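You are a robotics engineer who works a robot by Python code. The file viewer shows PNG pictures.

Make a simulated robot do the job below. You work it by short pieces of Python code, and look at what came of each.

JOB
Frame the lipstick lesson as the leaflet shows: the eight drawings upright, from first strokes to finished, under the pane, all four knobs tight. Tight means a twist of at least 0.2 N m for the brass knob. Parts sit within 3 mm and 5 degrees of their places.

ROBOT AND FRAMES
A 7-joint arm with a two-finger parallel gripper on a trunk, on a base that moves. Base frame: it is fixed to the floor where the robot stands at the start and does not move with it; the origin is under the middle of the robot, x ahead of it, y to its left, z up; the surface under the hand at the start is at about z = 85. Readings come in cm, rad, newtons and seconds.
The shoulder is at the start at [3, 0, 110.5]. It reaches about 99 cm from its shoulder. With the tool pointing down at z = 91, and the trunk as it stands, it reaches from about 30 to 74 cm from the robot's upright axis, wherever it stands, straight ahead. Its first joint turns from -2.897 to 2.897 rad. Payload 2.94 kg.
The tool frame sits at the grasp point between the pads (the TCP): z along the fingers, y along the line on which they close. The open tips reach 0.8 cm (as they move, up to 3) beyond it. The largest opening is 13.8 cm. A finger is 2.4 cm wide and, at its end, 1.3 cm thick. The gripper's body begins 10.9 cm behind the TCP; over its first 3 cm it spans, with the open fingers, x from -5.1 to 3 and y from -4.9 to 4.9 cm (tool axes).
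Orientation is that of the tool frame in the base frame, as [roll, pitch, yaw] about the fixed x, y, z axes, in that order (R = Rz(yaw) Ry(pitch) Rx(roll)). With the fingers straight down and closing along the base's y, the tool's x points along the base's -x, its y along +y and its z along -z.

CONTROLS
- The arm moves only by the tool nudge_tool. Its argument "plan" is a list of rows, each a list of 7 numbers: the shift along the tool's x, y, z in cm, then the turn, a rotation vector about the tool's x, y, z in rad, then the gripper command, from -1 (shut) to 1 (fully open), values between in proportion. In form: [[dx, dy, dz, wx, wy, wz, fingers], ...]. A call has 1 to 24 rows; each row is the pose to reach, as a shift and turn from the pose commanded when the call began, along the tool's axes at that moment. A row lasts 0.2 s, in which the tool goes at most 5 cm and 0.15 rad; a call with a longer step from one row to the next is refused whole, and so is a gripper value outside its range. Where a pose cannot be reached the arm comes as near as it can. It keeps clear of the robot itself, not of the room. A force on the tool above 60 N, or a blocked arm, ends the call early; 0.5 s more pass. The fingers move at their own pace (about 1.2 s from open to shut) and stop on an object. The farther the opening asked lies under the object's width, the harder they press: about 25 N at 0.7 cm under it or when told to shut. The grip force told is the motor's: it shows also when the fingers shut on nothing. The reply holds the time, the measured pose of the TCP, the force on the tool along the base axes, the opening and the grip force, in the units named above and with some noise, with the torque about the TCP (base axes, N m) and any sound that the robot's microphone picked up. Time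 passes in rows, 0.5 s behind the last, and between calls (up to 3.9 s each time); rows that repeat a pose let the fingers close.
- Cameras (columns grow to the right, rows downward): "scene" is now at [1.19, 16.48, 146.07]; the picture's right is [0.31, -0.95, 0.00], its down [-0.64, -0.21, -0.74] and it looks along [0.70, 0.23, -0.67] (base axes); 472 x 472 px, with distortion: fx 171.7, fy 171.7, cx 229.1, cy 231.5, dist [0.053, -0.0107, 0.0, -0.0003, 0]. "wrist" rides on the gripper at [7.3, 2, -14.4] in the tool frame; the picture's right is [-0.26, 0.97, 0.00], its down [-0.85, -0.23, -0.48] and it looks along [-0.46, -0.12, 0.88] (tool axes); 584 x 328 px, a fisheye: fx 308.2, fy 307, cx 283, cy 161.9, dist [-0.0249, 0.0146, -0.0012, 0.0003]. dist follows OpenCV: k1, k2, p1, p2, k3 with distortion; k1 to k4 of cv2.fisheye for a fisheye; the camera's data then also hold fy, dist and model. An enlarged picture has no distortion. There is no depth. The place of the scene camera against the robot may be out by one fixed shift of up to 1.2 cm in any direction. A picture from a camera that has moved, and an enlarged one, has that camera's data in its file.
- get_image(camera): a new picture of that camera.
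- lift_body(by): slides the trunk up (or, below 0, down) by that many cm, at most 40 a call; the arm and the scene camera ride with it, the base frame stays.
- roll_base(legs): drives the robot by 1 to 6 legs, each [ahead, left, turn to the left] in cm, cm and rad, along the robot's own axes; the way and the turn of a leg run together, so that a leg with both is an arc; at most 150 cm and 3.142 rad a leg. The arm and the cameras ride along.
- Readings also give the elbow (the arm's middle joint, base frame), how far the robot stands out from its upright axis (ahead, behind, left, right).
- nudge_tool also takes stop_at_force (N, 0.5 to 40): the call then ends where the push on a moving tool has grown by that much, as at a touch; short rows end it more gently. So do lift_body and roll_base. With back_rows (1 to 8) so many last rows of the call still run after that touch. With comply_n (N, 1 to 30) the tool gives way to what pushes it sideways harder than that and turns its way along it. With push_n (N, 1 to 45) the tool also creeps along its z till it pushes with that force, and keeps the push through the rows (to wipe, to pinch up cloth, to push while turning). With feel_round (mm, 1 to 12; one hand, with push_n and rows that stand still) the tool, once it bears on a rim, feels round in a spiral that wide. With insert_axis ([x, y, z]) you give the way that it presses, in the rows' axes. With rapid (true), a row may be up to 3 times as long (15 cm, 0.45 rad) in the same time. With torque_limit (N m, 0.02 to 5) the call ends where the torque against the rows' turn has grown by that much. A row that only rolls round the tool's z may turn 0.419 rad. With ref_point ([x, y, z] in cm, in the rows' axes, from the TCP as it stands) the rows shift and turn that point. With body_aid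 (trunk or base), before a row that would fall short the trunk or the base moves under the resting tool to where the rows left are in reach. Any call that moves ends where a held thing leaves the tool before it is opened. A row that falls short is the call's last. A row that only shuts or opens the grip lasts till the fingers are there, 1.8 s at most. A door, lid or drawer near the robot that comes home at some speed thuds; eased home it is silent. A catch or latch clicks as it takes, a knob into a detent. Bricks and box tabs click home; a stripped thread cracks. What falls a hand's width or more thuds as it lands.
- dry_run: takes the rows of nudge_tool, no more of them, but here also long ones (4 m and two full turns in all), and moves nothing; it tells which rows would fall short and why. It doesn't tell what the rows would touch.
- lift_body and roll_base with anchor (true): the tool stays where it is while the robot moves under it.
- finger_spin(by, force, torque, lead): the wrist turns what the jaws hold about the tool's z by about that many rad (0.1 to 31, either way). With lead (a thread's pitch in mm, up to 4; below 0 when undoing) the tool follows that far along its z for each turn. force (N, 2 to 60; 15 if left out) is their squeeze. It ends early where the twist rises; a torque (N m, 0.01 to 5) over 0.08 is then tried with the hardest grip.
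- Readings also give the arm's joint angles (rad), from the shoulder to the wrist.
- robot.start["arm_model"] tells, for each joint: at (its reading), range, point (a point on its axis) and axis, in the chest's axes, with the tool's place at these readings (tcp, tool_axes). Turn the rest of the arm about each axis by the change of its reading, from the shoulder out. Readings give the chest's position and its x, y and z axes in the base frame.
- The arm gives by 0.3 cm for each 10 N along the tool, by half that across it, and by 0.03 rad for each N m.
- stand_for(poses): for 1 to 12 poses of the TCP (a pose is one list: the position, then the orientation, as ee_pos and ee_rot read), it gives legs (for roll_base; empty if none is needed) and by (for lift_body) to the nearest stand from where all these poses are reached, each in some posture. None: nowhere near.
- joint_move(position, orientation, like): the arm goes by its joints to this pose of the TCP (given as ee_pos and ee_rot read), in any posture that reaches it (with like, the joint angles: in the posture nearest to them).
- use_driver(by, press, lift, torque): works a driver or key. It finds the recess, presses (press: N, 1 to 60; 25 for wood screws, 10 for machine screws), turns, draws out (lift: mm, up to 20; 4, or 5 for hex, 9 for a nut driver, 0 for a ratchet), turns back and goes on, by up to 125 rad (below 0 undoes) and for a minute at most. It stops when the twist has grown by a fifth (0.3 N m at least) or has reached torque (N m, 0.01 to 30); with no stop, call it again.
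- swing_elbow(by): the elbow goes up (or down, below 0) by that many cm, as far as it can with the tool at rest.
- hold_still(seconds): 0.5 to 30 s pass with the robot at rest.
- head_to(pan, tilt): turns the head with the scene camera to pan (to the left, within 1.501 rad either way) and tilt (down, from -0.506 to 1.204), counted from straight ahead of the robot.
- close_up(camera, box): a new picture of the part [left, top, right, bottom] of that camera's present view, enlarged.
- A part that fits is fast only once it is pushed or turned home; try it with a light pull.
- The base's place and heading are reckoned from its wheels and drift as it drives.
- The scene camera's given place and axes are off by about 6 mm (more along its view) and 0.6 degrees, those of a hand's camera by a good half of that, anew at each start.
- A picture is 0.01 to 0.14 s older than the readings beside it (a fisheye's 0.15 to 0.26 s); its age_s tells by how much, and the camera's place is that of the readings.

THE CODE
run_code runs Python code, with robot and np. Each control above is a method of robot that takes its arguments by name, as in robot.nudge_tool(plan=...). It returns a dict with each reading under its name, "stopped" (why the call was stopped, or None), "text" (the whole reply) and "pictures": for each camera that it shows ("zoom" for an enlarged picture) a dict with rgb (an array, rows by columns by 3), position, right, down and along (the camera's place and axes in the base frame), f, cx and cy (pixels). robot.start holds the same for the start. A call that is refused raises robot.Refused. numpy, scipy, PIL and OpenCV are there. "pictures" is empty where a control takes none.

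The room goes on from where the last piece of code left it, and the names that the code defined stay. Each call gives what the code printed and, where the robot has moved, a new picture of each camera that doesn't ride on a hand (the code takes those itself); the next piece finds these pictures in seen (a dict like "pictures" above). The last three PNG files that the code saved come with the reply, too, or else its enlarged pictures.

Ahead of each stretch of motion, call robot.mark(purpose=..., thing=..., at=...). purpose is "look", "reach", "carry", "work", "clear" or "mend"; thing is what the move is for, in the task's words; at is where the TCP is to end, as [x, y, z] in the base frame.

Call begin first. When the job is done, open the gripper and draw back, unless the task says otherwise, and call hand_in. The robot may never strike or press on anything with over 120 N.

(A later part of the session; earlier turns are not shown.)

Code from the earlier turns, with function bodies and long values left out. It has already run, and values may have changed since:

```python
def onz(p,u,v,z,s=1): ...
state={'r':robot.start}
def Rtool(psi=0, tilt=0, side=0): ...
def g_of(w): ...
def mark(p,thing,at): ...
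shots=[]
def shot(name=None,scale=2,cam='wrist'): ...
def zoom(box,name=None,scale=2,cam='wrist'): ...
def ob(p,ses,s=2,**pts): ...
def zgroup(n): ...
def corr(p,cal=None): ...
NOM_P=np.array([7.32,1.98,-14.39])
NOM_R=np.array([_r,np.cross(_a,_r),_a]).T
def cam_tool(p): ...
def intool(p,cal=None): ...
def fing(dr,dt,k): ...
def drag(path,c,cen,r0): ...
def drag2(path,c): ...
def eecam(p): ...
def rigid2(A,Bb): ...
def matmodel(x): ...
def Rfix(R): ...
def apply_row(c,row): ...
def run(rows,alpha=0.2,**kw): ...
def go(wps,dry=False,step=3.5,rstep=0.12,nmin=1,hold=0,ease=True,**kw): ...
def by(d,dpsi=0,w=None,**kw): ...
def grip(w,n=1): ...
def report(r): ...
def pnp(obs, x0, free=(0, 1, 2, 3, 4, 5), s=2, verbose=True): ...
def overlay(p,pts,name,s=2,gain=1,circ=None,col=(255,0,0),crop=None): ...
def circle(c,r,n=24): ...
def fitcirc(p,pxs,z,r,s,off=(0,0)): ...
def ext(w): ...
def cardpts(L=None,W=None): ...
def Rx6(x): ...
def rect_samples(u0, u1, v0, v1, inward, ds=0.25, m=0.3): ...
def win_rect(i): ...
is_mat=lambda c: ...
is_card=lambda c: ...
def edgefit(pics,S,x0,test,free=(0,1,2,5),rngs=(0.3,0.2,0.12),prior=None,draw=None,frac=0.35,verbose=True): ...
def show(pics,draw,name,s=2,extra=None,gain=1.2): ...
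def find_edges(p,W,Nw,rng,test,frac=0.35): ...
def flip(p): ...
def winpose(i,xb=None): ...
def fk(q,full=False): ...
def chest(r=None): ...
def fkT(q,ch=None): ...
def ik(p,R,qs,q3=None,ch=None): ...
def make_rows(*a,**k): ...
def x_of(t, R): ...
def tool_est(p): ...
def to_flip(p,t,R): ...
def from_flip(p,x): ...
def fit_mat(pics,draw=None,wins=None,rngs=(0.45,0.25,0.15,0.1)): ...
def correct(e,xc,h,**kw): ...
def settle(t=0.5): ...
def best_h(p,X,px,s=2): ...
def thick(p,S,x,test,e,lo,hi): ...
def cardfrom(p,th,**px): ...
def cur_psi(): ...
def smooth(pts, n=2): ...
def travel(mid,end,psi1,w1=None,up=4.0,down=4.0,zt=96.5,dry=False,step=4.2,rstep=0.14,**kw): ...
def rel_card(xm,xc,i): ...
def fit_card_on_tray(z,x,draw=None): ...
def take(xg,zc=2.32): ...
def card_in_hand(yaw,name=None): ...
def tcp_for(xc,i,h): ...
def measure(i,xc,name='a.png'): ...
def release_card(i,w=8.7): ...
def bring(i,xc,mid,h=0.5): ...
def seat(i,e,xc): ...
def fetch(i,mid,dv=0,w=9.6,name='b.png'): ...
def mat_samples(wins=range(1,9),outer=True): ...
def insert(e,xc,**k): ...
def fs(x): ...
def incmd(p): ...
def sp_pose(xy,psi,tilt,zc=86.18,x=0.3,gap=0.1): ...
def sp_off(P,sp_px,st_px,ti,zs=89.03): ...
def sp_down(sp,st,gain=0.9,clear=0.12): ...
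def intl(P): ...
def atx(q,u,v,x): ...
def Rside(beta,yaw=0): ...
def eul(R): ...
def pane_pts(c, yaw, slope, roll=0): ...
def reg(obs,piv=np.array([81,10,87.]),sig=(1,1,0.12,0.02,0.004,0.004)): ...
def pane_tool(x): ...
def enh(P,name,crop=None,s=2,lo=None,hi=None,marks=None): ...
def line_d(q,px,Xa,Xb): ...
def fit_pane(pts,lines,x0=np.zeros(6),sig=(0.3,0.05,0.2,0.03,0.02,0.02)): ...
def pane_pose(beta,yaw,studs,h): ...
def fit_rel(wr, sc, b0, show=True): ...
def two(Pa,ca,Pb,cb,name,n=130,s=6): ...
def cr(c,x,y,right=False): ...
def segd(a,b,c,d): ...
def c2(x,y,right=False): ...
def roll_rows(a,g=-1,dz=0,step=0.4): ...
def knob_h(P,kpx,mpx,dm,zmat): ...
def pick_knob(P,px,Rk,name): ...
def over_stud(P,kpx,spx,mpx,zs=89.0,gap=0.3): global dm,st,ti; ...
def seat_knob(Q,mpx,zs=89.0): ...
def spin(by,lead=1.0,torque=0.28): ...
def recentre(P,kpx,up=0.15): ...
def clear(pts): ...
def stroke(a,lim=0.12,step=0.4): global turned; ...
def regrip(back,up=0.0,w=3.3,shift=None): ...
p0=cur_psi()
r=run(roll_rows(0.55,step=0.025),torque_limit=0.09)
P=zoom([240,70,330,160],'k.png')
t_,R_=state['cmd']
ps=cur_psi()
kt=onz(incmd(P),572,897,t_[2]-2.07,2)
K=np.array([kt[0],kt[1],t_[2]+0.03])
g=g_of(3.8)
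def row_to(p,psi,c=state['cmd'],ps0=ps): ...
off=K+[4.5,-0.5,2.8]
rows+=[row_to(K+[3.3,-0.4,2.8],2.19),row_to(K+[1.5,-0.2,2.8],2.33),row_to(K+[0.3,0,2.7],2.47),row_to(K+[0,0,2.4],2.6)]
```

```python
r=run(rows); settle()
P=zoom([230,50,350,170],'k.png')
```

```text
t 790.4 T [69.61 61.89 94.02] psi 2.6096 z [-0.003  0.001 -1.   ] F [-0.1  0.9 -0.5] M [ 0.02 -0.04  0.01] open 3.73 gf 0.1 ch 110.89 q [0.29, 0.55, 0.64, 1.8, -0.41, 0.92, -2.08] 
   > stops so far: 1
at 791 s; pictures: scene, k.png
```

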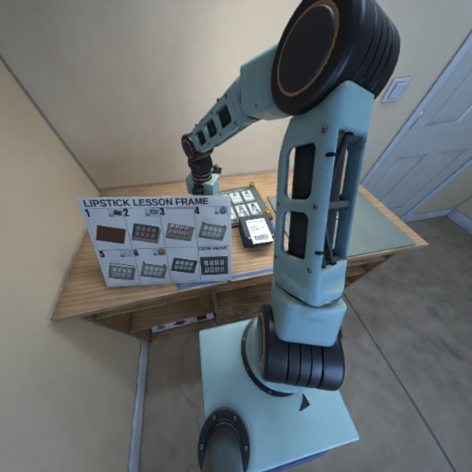

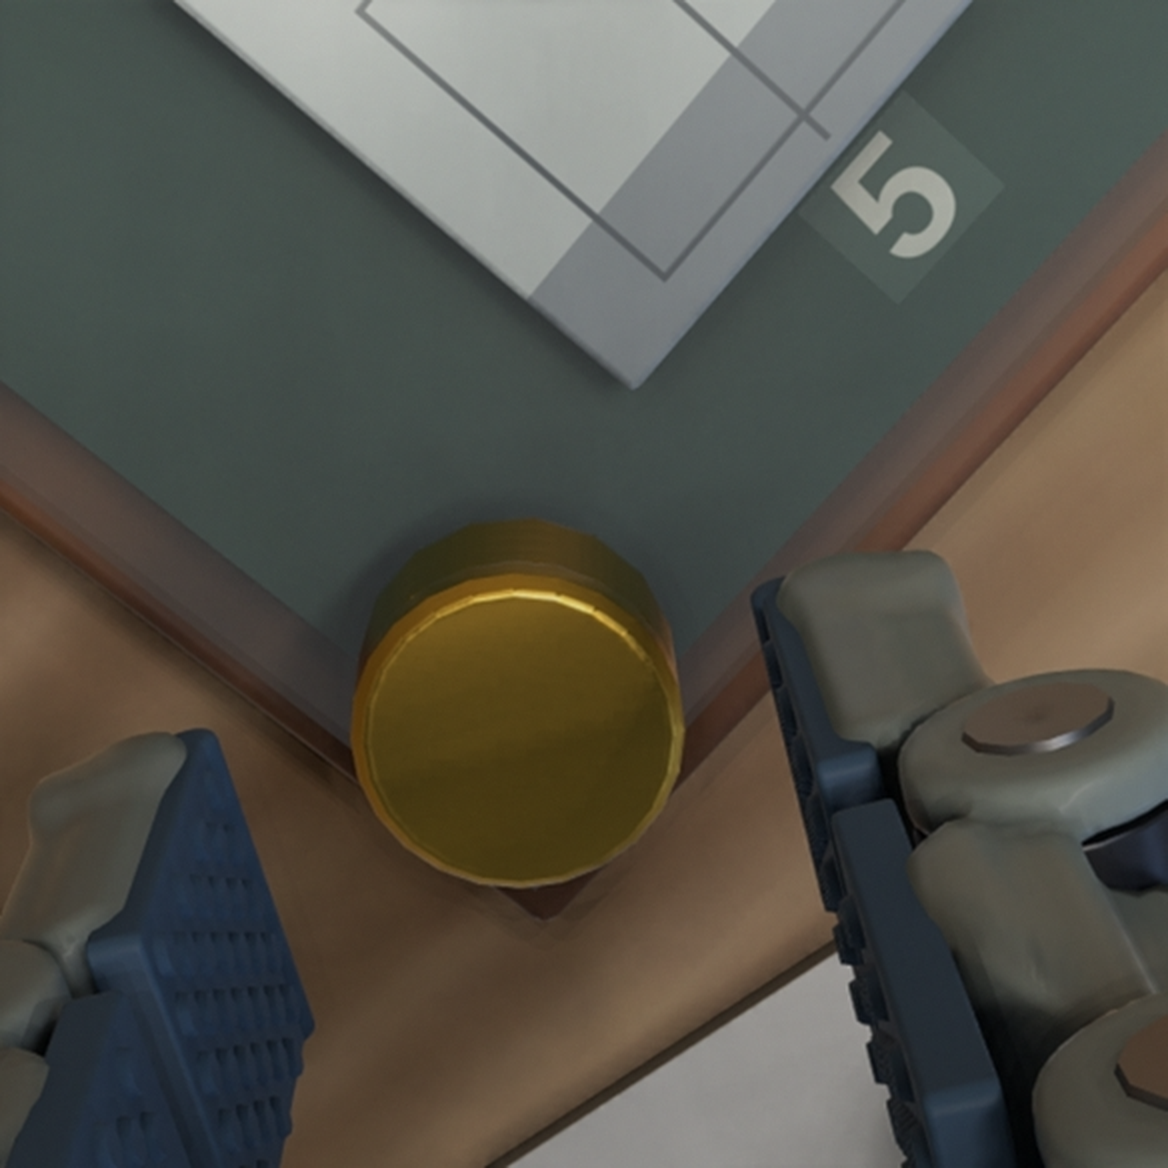

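```python
kt=onz(incmd(P),519,740,89.55,2); print(kt)
K=np.array([kt[0],kt[1],91.62])
mark('work','brass knob',K)
r=go([(K+[0,0,1.3],Rtool(2.78),3.6),(K,Rtool(2.95),3.4)],step=0.7,stop_at_force=3)
if not r['stopped']:
    r=spin(1.5); print(r['stopped'],cur_psi())
P=zoom([230,50,350,170],'k.png')
```

```text
[69.609 61.89  89.55 ]
t 792.5 T [69.67 61.91 91.68] psi 2.9496 z [-0.002 -0.002 -1.   ] F [-0.3  0.1 -0.2] M [ 0.02 -0.03  0.  ] open 3.54 gf 0.1 ch 110.89 q [0.32, 0.62, 0.7, 1.82, -0.5, 0.89, -2.35] 
   > stops so far: 1
t 799.8 T [69.66 61.96 91.73] psi 1.4596 z [ 0.002  0.005 -1.   ] F [ 1.   0.4 -0.4] M [-0.03  0.02  0.  ] open 3.75 gf 0.0 ch 110.89 q [0.07, 0.53, 0.35, 1.82, -0.24, 0.82, -1.07] 
   > mean force: [-0.07, -0.16, 0.36]
   > stops so far: 1
   > fingers rolled: 1.501
   > strokes: 2
None 1.4595846903482919
at 800 s; pictures: scene, k.png
```

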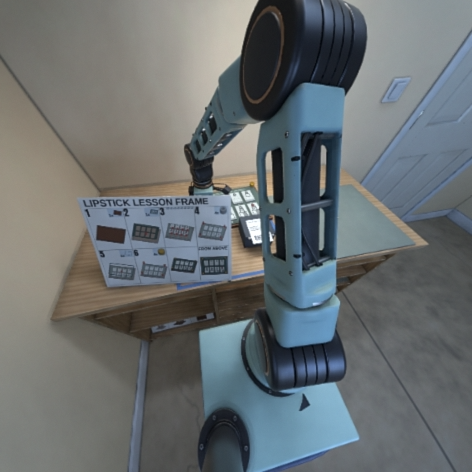

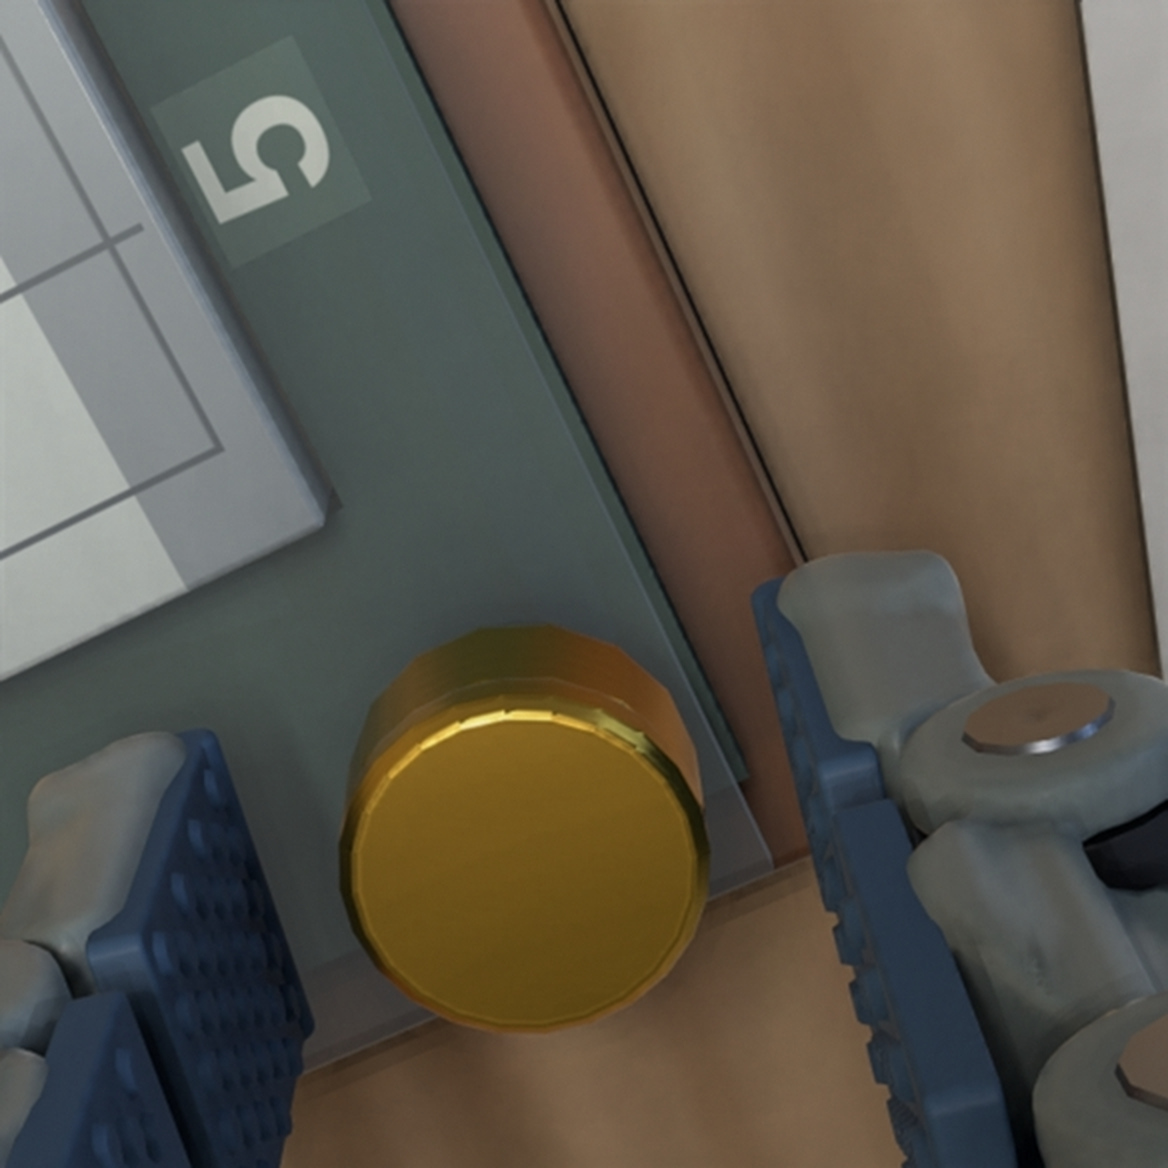

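```python
print([(s['id'],round(float(np.arctan2(-s['tool'][1][0,1],s['tool'][1][1,1])),3),s['rgb'].shape[0],round(s['f'])) for s in shots[-9:]])
Ms=[]
for k in range(16):
    r=robot.get_image(camera='wrist'); Ms.append(r.get('ft_torque',[np.nan]*3))
print(r.keys(),r.get('time_s')); print(np.mean(Ms,0),np.std(Ms,0))
```

```text
[(299, -0.615, 472, 1019), (300, -0.612, 584, 1911), (301, -0.619, 584, 1911), (302, -0.887, 584, 1911), (303, -0.97, 584, 1911), (304, -1.109, 584, 1911), (305, -1.657, 584, 1911), (306, 2.606, 584, 1401), (307, 1.46, 584, 1401)]
dict_keys(['stopped', 'text', 'taken', 'pictures']) None
[nan nan nan] [nan nan nan]
at 800 s; pictures: none, as the robot has not moved
```

```python
data={302:([(478,575),(574,557),(672,577)],(572,895),[(350,83),(1168,385)]),
303:([(474,577),(571,559),(668,576)],(572,897),[(310,105),(1168,343)]),
304:([(455,586),(550,558),(648,567)],(572,897),[(245,145),(1168,267)]),
305:([(433,602),(521,565),(619,563),(710,597)],(573,898),[(80,370),(945,3)]),
306:([(418,552),(472,524),(538,518),(597,536),(645,573)],(519,740),[(0,513),(352,777)]),
307:([(411,661),(473,629),(547,625),(616,648),(668,692)],(526,870),[(548,0),(796,558)])}
for i,(vs,kc,ed) in data.items():
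    s=shots[i]; c=intl(s); t,R=s['tool']; ps=np.arctan2(-R[0,1],R[1,1])
    Rr=Rtool(ps); q=dict(s); q['position']=t+Rr@NOM_P; q['right'],q['down'],q['along']=(Rr@NOM_R).T; q=corr(q)
    K0=onz(q,*kc,89.55,2); X=np.array([onz(q,*v,88.15,2) for v in vs])-K0
    a=np.arctan2(X[:,1],X[:,0]); m=np.angle(np.exp(16j*a).mean())/16
    e=onz(q,*ed[1],85.6,2)-onz(q,*ed[0],85.6,2); b=np.angle(np.exp(4j*np.arctan2(e[1],e[0])))/4
    print(i,'psi',ps.round(3),'r',np.hypot(X[:,0],X[:,1]).round(2),'knob',m.round(3),'board',b.round(3),'knob-board',(np.angle(np.exp(16j*(m-b)))/16).round(3))
```

```text
302 psi -0.887 r [1.24 1.24 1.24] knob 0.015 board 0.068 knob-board -0.053
303 psi -0.97 r [1.25 1.24 1.25] knob -0.052 board 0.067 knob-board -0.119
304 psi -1.109 r [1.24 1.25 1.26] knob -0.104 board 0.067 knob-board -0.171
305 psi -1.657 r [1.24 1.24 1.24 1.25] knob -0.143 board 0.048 knob-board -0.191
306 psi 2.606 r [1.26 1.27 1.27 1.27 1.27] knob -0.119 board 0.082 knob-board 0.192
307 psi 1.46 r [1.26 1.26 1.24 1.23 1.24] knob -0.102 board 0.07 knob-board -0.173
at 800 s; pictures: none, as the robot has not moved
```

```python
t_,R_=state['cmd']; kt=onz(incmd(P),526,870,t_[2]-2.08,2); e=kt-t_; e[2]=-0.15; print(e)
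r=regrip(1.3,shift=e)
rows=roll_rows(0.6,step=0.03)+[[0,0,0,0,0,0.6+0.04*(k+1),-1] for k in range(4)]
try:
    r=run(rows,torque_limit=0.24,back_rows=4)
except robot.Refused as ex:
    print(ex); r=run(rows[:20],torque_limit=0.24)
print(r['stopped'],r['ft_torque'],cur_psi())
P=zoom([240,70,330,160],'k.png')
```

```text
[-0.002  0.02  -0.15 ]
t 802.1 T [69.62 61.82 91.53] psi 2.7616 z [-0.003  0.001 -1.   ] F [0.2 0.2 0.5] M [-0.01 -0.01  0.05] open 2.47 gf 24.6 ch 110.89 q [0.29, 0.61, 0.65, 1.82, -0.47, 0.87, -2.19] 
   > stops so far: 1
back_rows goes with stop_at_force, without body_aid, and is less than the rows
t 807.9 T [69.59 61.84 91.49] psi 2.1646 z [-0.     0.003 -1.   ] F [ 0.3 -0.4  0.3] M [-0.04  0.01  0.19] open 2.47 gf 25.1 ch 110.89 q [0.19, 0.57, 0.52, 1.83, -0.36, 0.84, -1.67] 
   > stops so far: 1
None [-0.04, 0.0, 0.19] 2.159928455221265
at 808 s; pictures: scene, k.png
```

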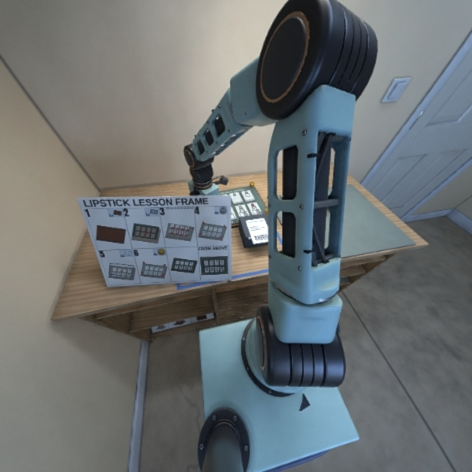

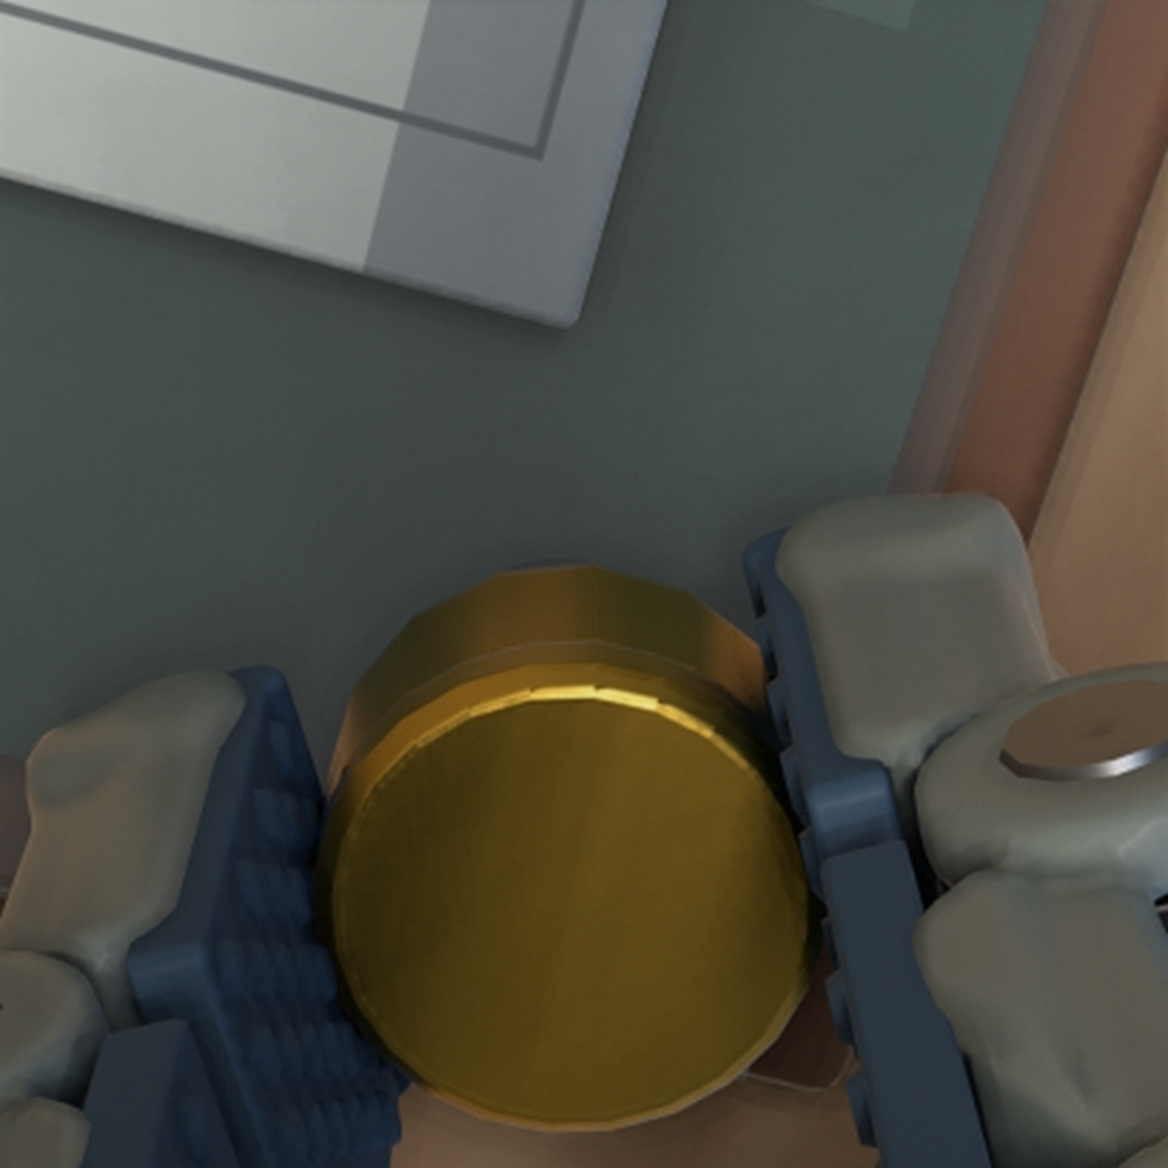

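```python
Ms=[settle()['ft_torque'][2] for k in range(8)]; print(Ms,np.mean(Ms))
data[P['id']]=([(412,617),(497,574),(592,565),(683,590)],(570,908),[(1045,0),(890,490)])
for i,(vs,kc,ed) in data.items():
    s=shots[i]; t,R=s['tool']; ps=np.arctan2(-R[0,1],R[1,1])
    Rr=Rtool(ps); q=dict(s); q['position']=t+Rr@NOM_P; q['right'],q['down'],q['along']=(Rr@NOM_R).T; q=corr(q)
    K0=onz(q,*kc,89.55,2); X=np.array([onz(q,*v,88.15,2) for v in vs])-K0
    a=np.arctan2(X[:,1],X[:,0]); m=np.angle(np.exp(16j*a).mean())/16
    e=onz(q,*ed[1],85.6,2)-onz(q,*ed[0],85.6,2); b=np.angle(np.exp(4j*np.arctan2(e[1],e[0])))/4
    print(i,'psi',ps.round(3),'knob',m.round(3),'board',b.round(3),'phase past the flat',((m-ps-np.pi/16)%(np.pi/8)).round(3))
```

```text
[0.17, 0.13, 0.11, 0.15, 0.12, 0.04, 0.05, 0.05] 0.10250000000000001
302 psi -0.887 knob 0.015 board 0.068 phase past the flat 0.313
303 psi -0.97 knob -0.052 board 0.067 phase past the flat 0.328
304 psi -1.109 knob -0.104 board 0.067 phase past the flat 0.023
305 psi -1.657 knob -0.143 board 0.048 phase past the flat 0.14
306 psi 2.606 knob -0.119 board 0.082 phase past the flat 0.221
307 psi 1.46 knob -0.102 board 0.07 phase past the flat 0.205
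308 psi 2.165 knob -0.154 board 0.07 phase past the flat 0.234
at 812 s; pictures: scene
```

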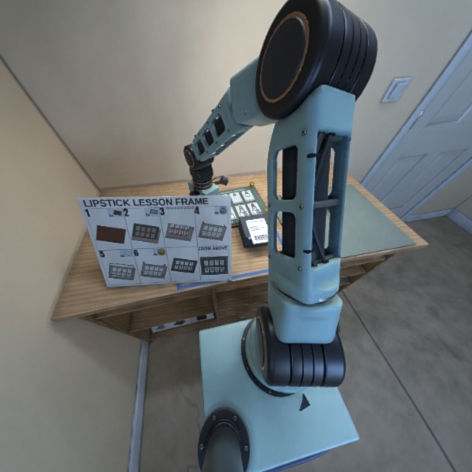

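```python
r=run(roll_rows(0.8,step=0.4)); print(r['ft_torque'],cur_psi())
P=zoom([240,70,330,160],'k.png')
```

```text
t 812.8 T [69.71 61.93 91.48] psi 1.3556 z [ 0.002  0.004 -1.   ] F [0.3 0.2 0. ] M [0.02 0.05 0.19] open 2.47 gf 25.4 ch 110.89 q [0.05, 0.53, 0.33, 1.83, -0.22, 0.81, -0.97] 
   > stops so far: 1
[0.0, 0.05, 0.19] 1.3597148021335577
at 813 s; pictures: scene, k.png
```

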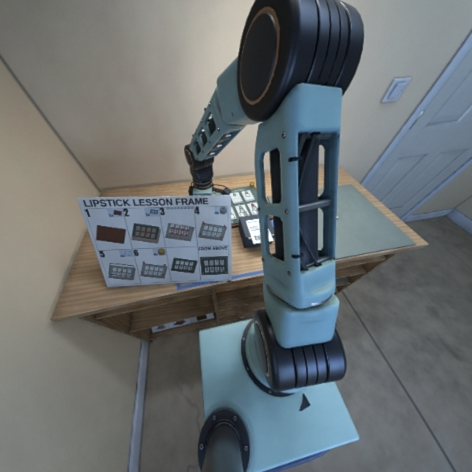

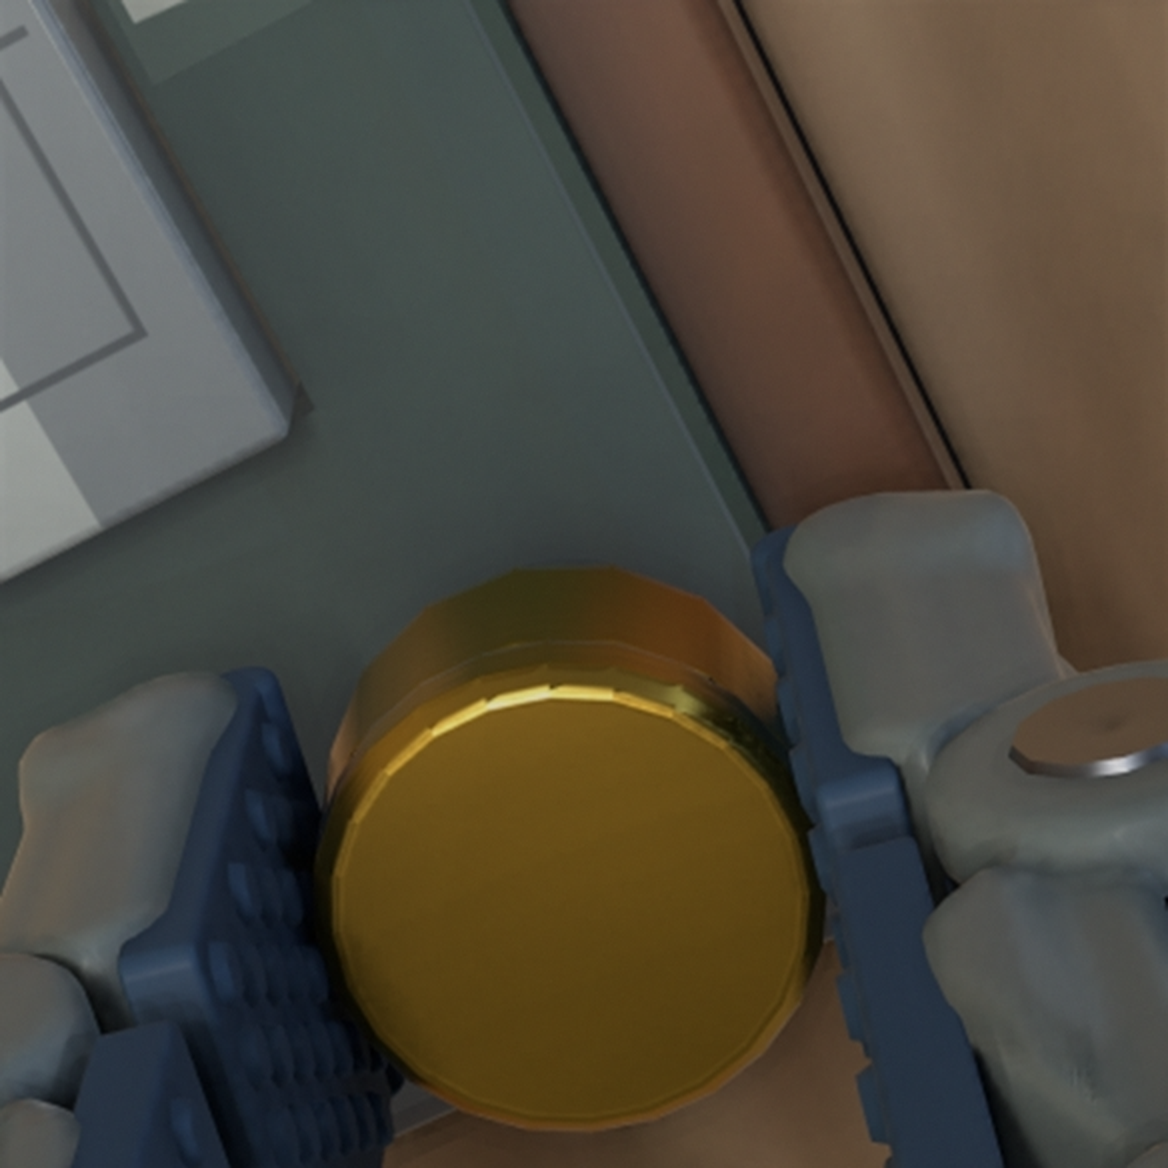

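```python
def kang(i,vs,kc,ed):
    s=shots[i]; t,R=s['tool']; ps=np.arctan2(-R[0,1],R[1,1])
    Rr=Rtool(ps); q=dict(s); q['position']=t+Rr@NOM_P; q['right'],q['down'],q['along']=(Rr@NOM_R).T; q=corr(q)
    K0=onz(q,*kc,89.55,2); X=np.array([onz(q,*v,88.15,2) for v in vs])-K0
    a=np.arctan2(X[:,1],X[:,0]); m=np.angle(np.exp(16j*a).mean())/16
    e=onz(q,*ed[1],85.6,2)-onz(q,*ed[0],85.6,2); b=np.angle(np.exp(4j*np.arctan2(e[1],e[0])))/4
    print(i,'psi',ps.round(3),'knob',m.round(3),'board',b.round(3),'rel',((m-b)%(np.pi/8)-np.pi/8).round(3))
kang(P['id'],[(425,609),(515,570),(612,567),(702,597)],(570,908),[(722,0),(957,487)])
P=zoom([240,70,330,160],'k.png')
```

```text
309 psi 1.356 knob 0.14 board -0.004 rel -0.249
at 813 s; pictures: k.png
```

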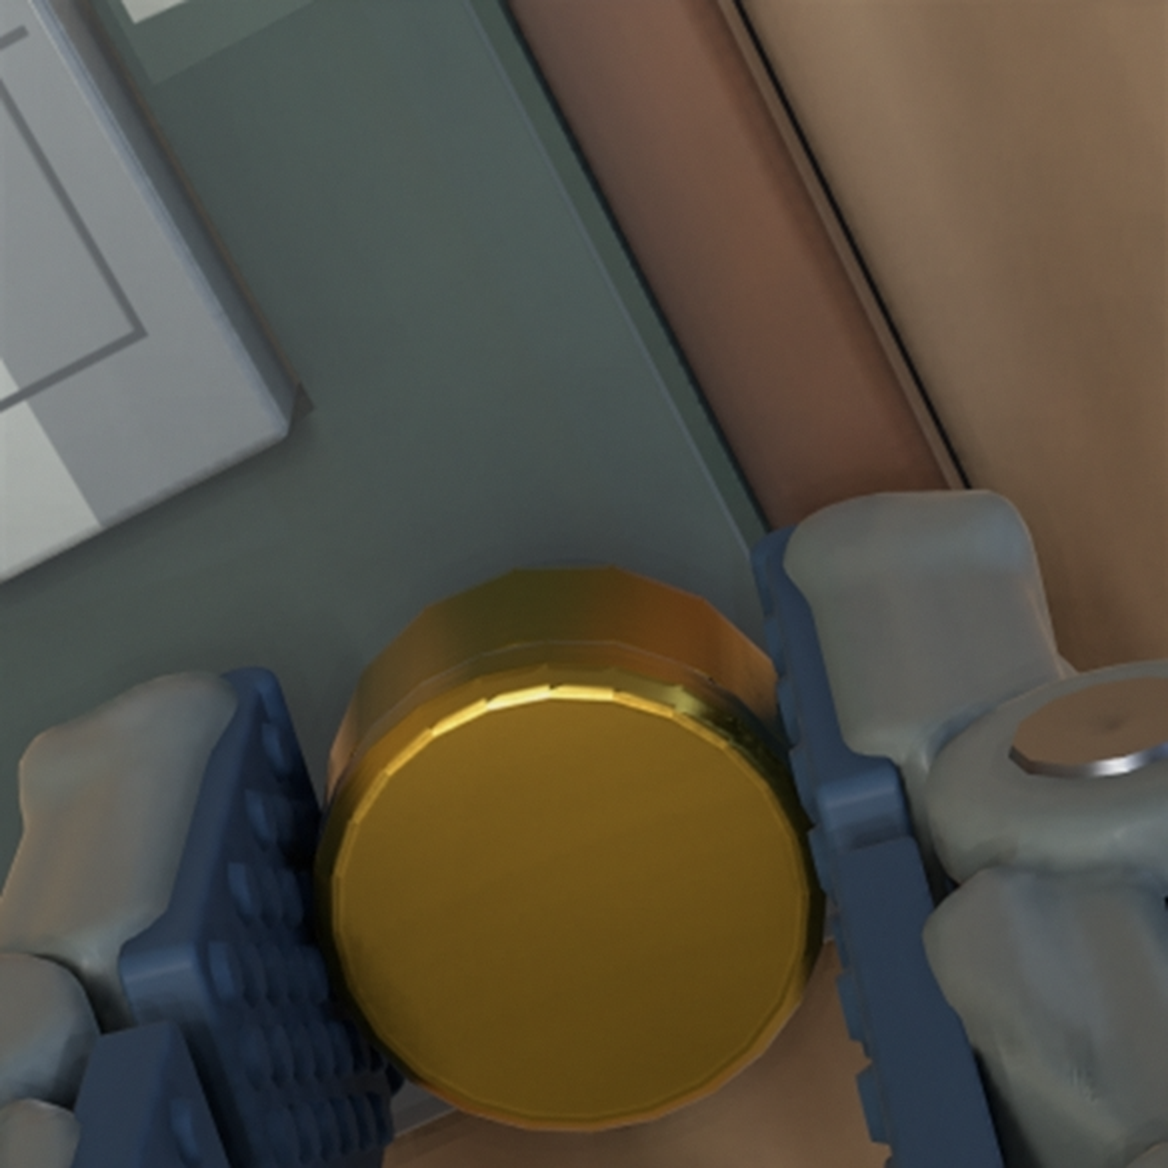

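```python
r=settle(); print(r['ft_torque'])
P=zoom([240,70,330,160],'k.png')
S=zoom([170,170,290,290],'z.png',cam='scene')
```

```text
[0.06, 0.0, 0.06]
at 813 s; pictures: scene, k.png, z.png
```

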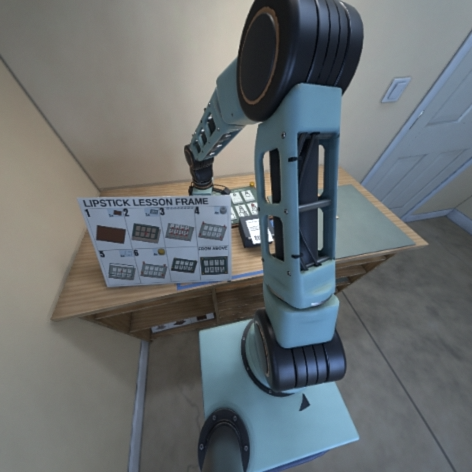

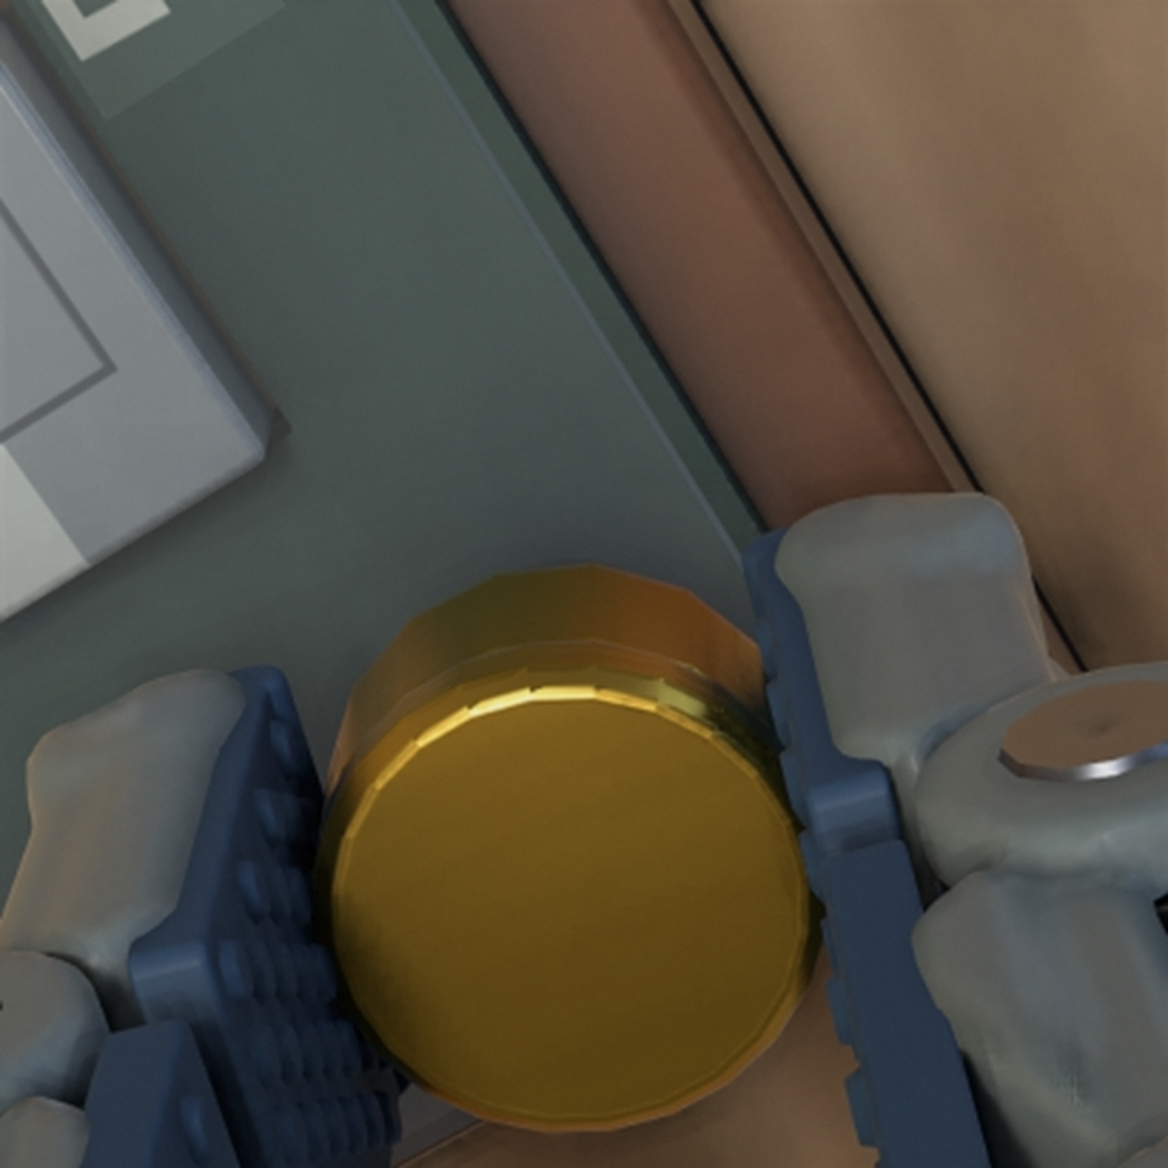

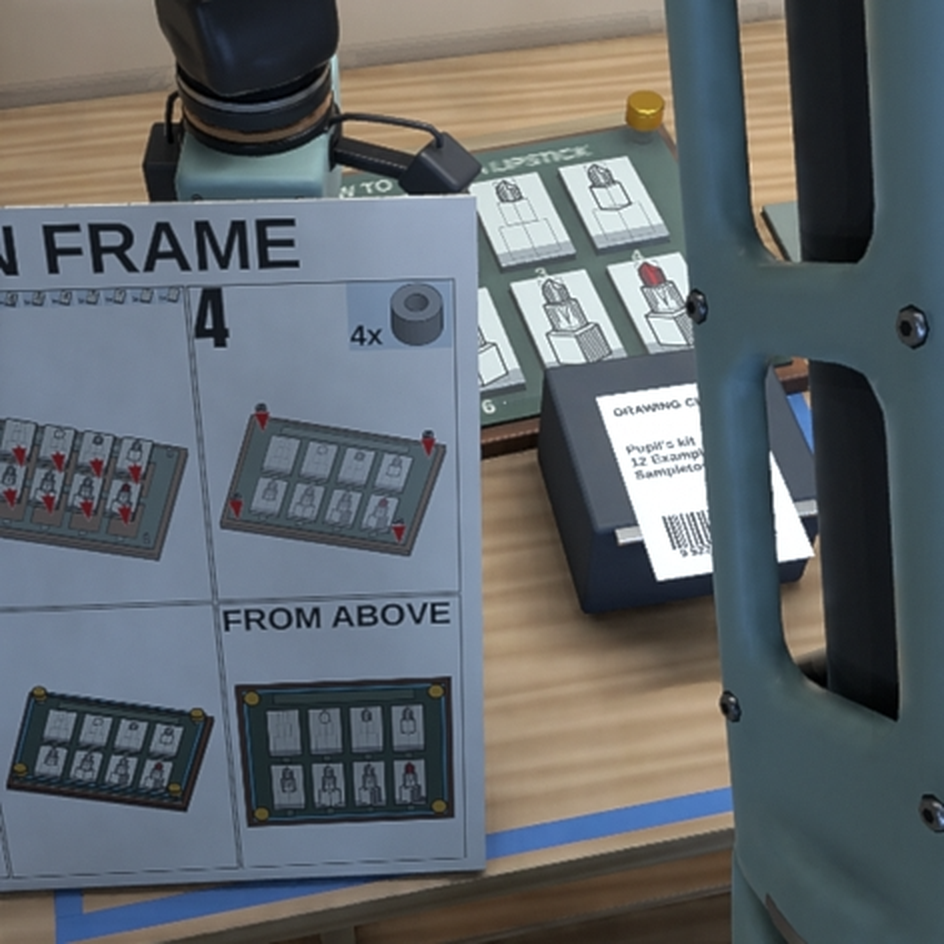

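```python
kang(P['id'],[(412,617),(495,575),(591,564),(682,589)],(570,908),[(668,0),(955,487)])
p0=state['cmd'][0]; ps=cur_psi(); KB=np.array([90.05,63.3,91.5])
wps=[(p0+[0,0,2.3],Rtool(ps),3.8),(p0+[4,0.3,3.3],Rtool(ps),3.8),(KB+[-3,-0.2,3.2],Rtool(1.3),3.8),(KB+[0,0,2.5],Rtool(1.3),3.8)]
mark('clear','brass knob',p0+[0,0,2.3])
r=grip(3.8)
mark('reach','brass knob',KB)
r=go(wps,step=3); settle()
P=zoom([240,60,330,150],'k.png')
```

```text
311 psi 1.356 knob -0.173 board 0.074 rel -0.247
t 813.8 T [69.71 61.92 91.48] psi 1.3556 z [ 0.001  0.002 -1.   ] F [-0.4  0.4 -0.7] M [-0.   -0.01  0.01] open 3.87 gf 0.1 ch 110.89 q [0.05, 0.53, 0.33, 1.83, -0.22, 0.81, -0.97] 
   > mean force: [0.08, -0.09, -0.1]
   > stops so far: 1
t 816.0 T [90.06 63.16 93.96] psi 1.2976 z [-0.005 -0.002 -1.   ] F [-0.3  1.1  0.5] M [ 0.   -0.02  0.02] open 3.87 gf 0.0 ch 110.89 q [-0.08, 1.1, 0.28, 0.66, -0.25, 1.4, -1.06] 
   > stops so far: 1
at 817 s; pictures: scene, k.png
```

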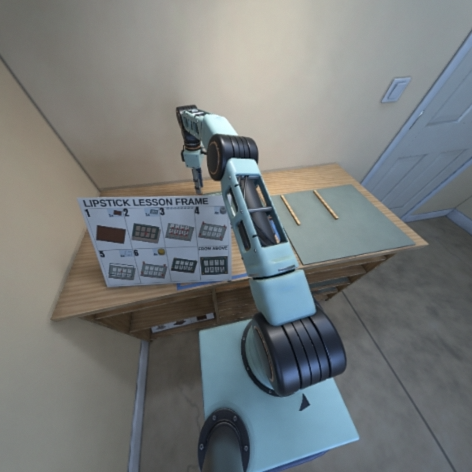

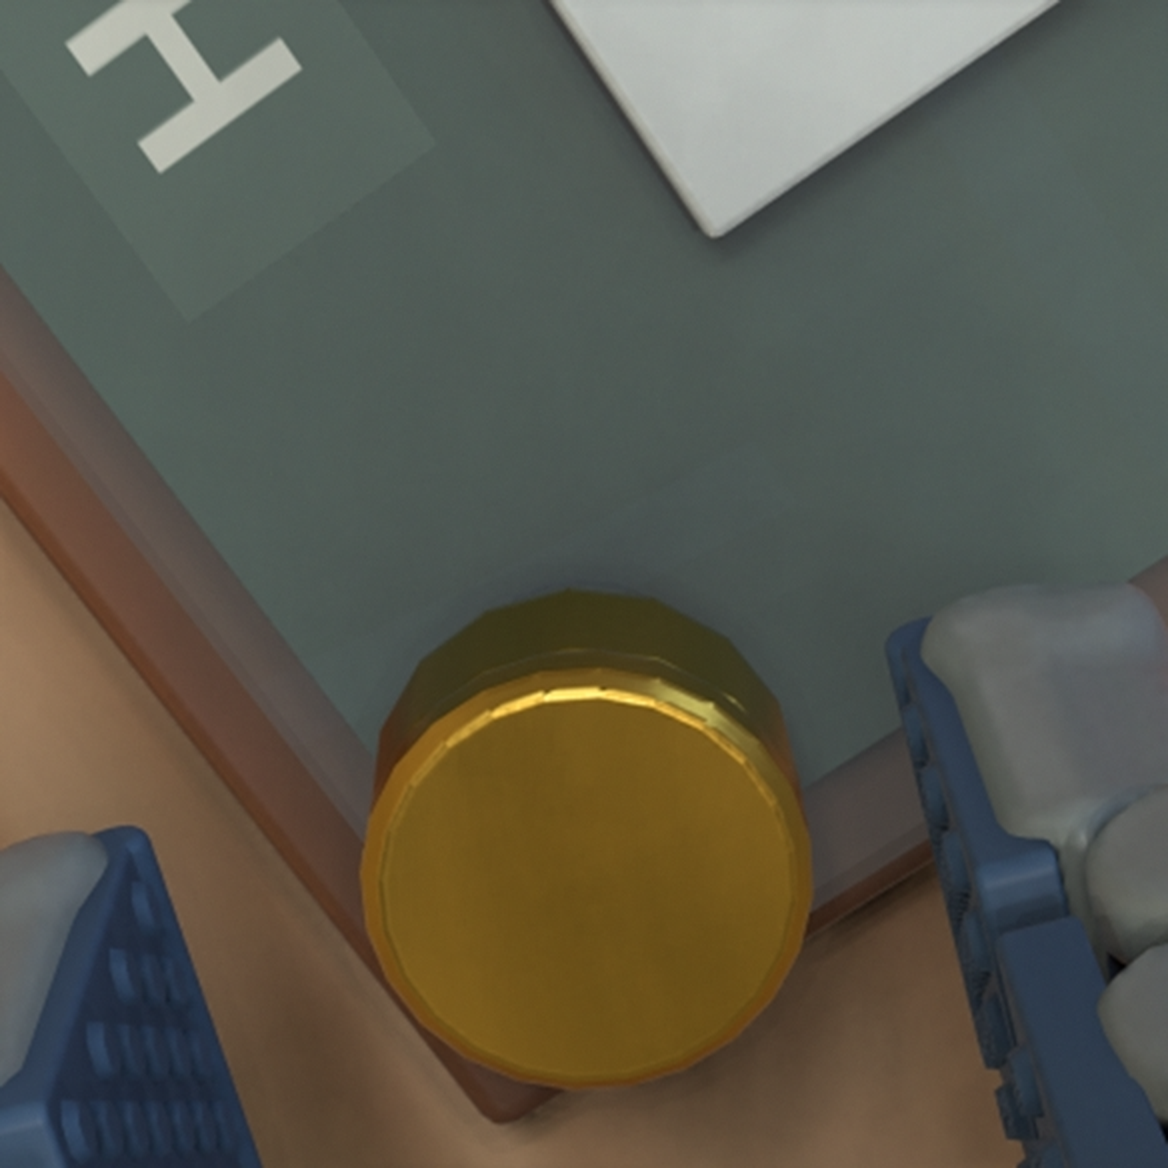

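```python
kang(P['id'],[(418,662),(484,612),(567,588),(655,598),(731,639)],(587.5,887),[(0,497),(370,958)])
kt=onz(incmd(P),587.5,887,89.57,2); print(kt)
K=np.array([kt[0],kt[1],91.55])
r=go([(K+[0,0,1.3],Rtool(1.3),3.6),(K,Rtool(1.3),3.2)],step=0.7,stop_at_force=3)
assert not r['stopped']
mark('work','brass knob',K)
def snug():
    A=list(np.arange(1,11)*0.05)+[0.6,0.8,1.2,1.3,1.35]
    return run([[0,0,0,0,0,0,-1]]+[[0,0,0,0,0,float(a),-1] for a in A])
r=snug(); print(r['ft_torque'])
r=grip(3.8)
P=zoom([240,70,330,160],'k.png')
```

```text
313 psi 1.299 knob -0.06 board 0.085 rel -0.146
[90.111 63.56  89.57 ]
t 818.1 T [90.06 63.38 91.45] psi 1.2986 z [ 0.    -0.001 -1.   ] F [-1.   0.2 -1. ] M [0.01 0.04 0.03] open 3.28 gf 0.0 ch 110.89 q [-0.08, 1.13, 0.28, 0.7, -0.26, 1.34, -1.05] 
   > stops so far: 1
t 822.0 T [90.14 63.24 91.39] psi -0.0474 z [-0.004 -0.004 -1.   ] F [ 0.6 -2.   0. ] M [0.01 0.02 0.18] open 2.53 gf 24.8 ch 110.89 q [-0.15, 1.12, 0.06, 0.68, -0.06, 1.34, 0.23] 
   > stops so far: 1
[0.0, 0.02, 0.18]
t 822.6 T [90.03 63.35 91.42] psi -0.0584 z [-0.003 -0.004 -1.   ] F [-1.1 -1.1  1.1] M [ 0.03 -0.02  0.01] open 3.8 gf 0.1 ch 110.89 q [-0.15, 1.12, 0.06, 0.68, -0.06, 1.34, 0.24] 
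   > mean force: [0.57, -0.78, 0.1]
   > stops so far: 1
at 823 s; pictures: scene, k.png
```

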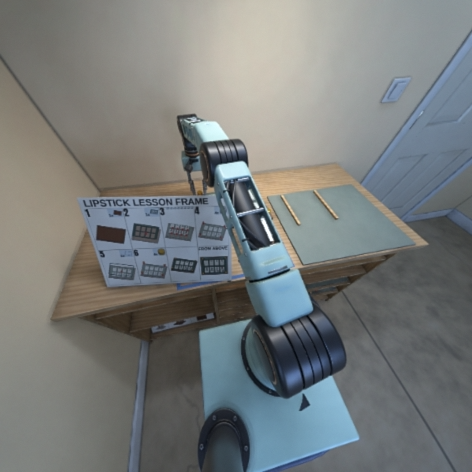

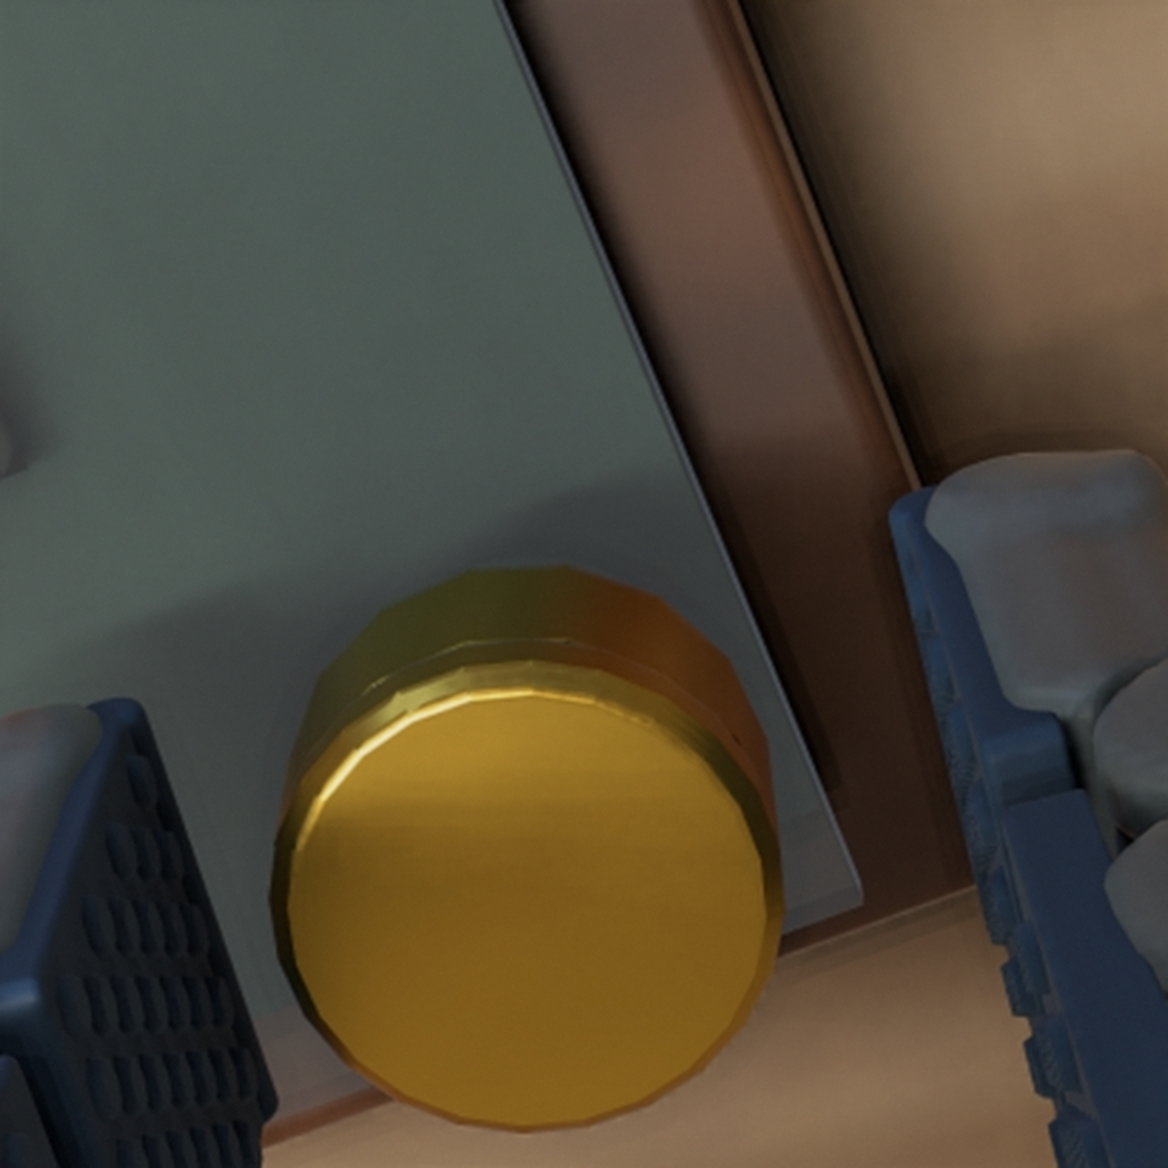

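```python
kang(P['id'],[(380,610),(467,572),(566,567),(659,596),(731,658)],(528,909),[(735,0),(917,487)])
old=[s for s in shots if s['rgb'].shape[0]==584 and np.linalg.norm(s['tool'][0]-[90.07,63.31,91.66])<0.2 and abs(np.arctan2(-s['tool'][1][0,1],s['tool'][1][1,1])-0.08)<0.05][0]
kang(old['id'],[(383,691),(438,645),(507,624),(577,631),(641,663)],(526,872),[(684,0),(803,560)])
```

```text
314 psi -0.058 knob -0.076 board 0.062 rel -0.138
286 psi 0.083 knob -0.071 board 0.067 rel -0.139
at 823 s; pictures: none, as the robot has not moved
```

```python
p0=state['cmd'][0]; ps=cur_psi(); end=np.array([68,40,112.])
wps=[(p0+[0,0,2.6],Rtool(ps),3.8),(p0+[-2,-2,7],Rtool(ps+0.05),7),((79,51,106),Rtool(0.15,0.12),12),(end,Rtool(0.3,0.3),13.8)]
go(wps,dry=True,step=3.5)
mark('clear','frame',end)
r=go(wps,step=3.5); settle()
P=shot('w.png')
```

```text
13 every row is in reach
t 825.6 T [ 67.83  40.04 112.  ] psi 0.2984 z [ 0.282  0.089 -0.955] F [-0.3 -0.2 -0.1] M [0.02 0.04 0.04] open 13.64 gf 0.1 ch 110.89 q [0.42, 0.08, 0.06, 1.83, 0.21, 1.0, -0.76] 
   > stops so far: 1
at 826 s; pictures: scene, w.png
```

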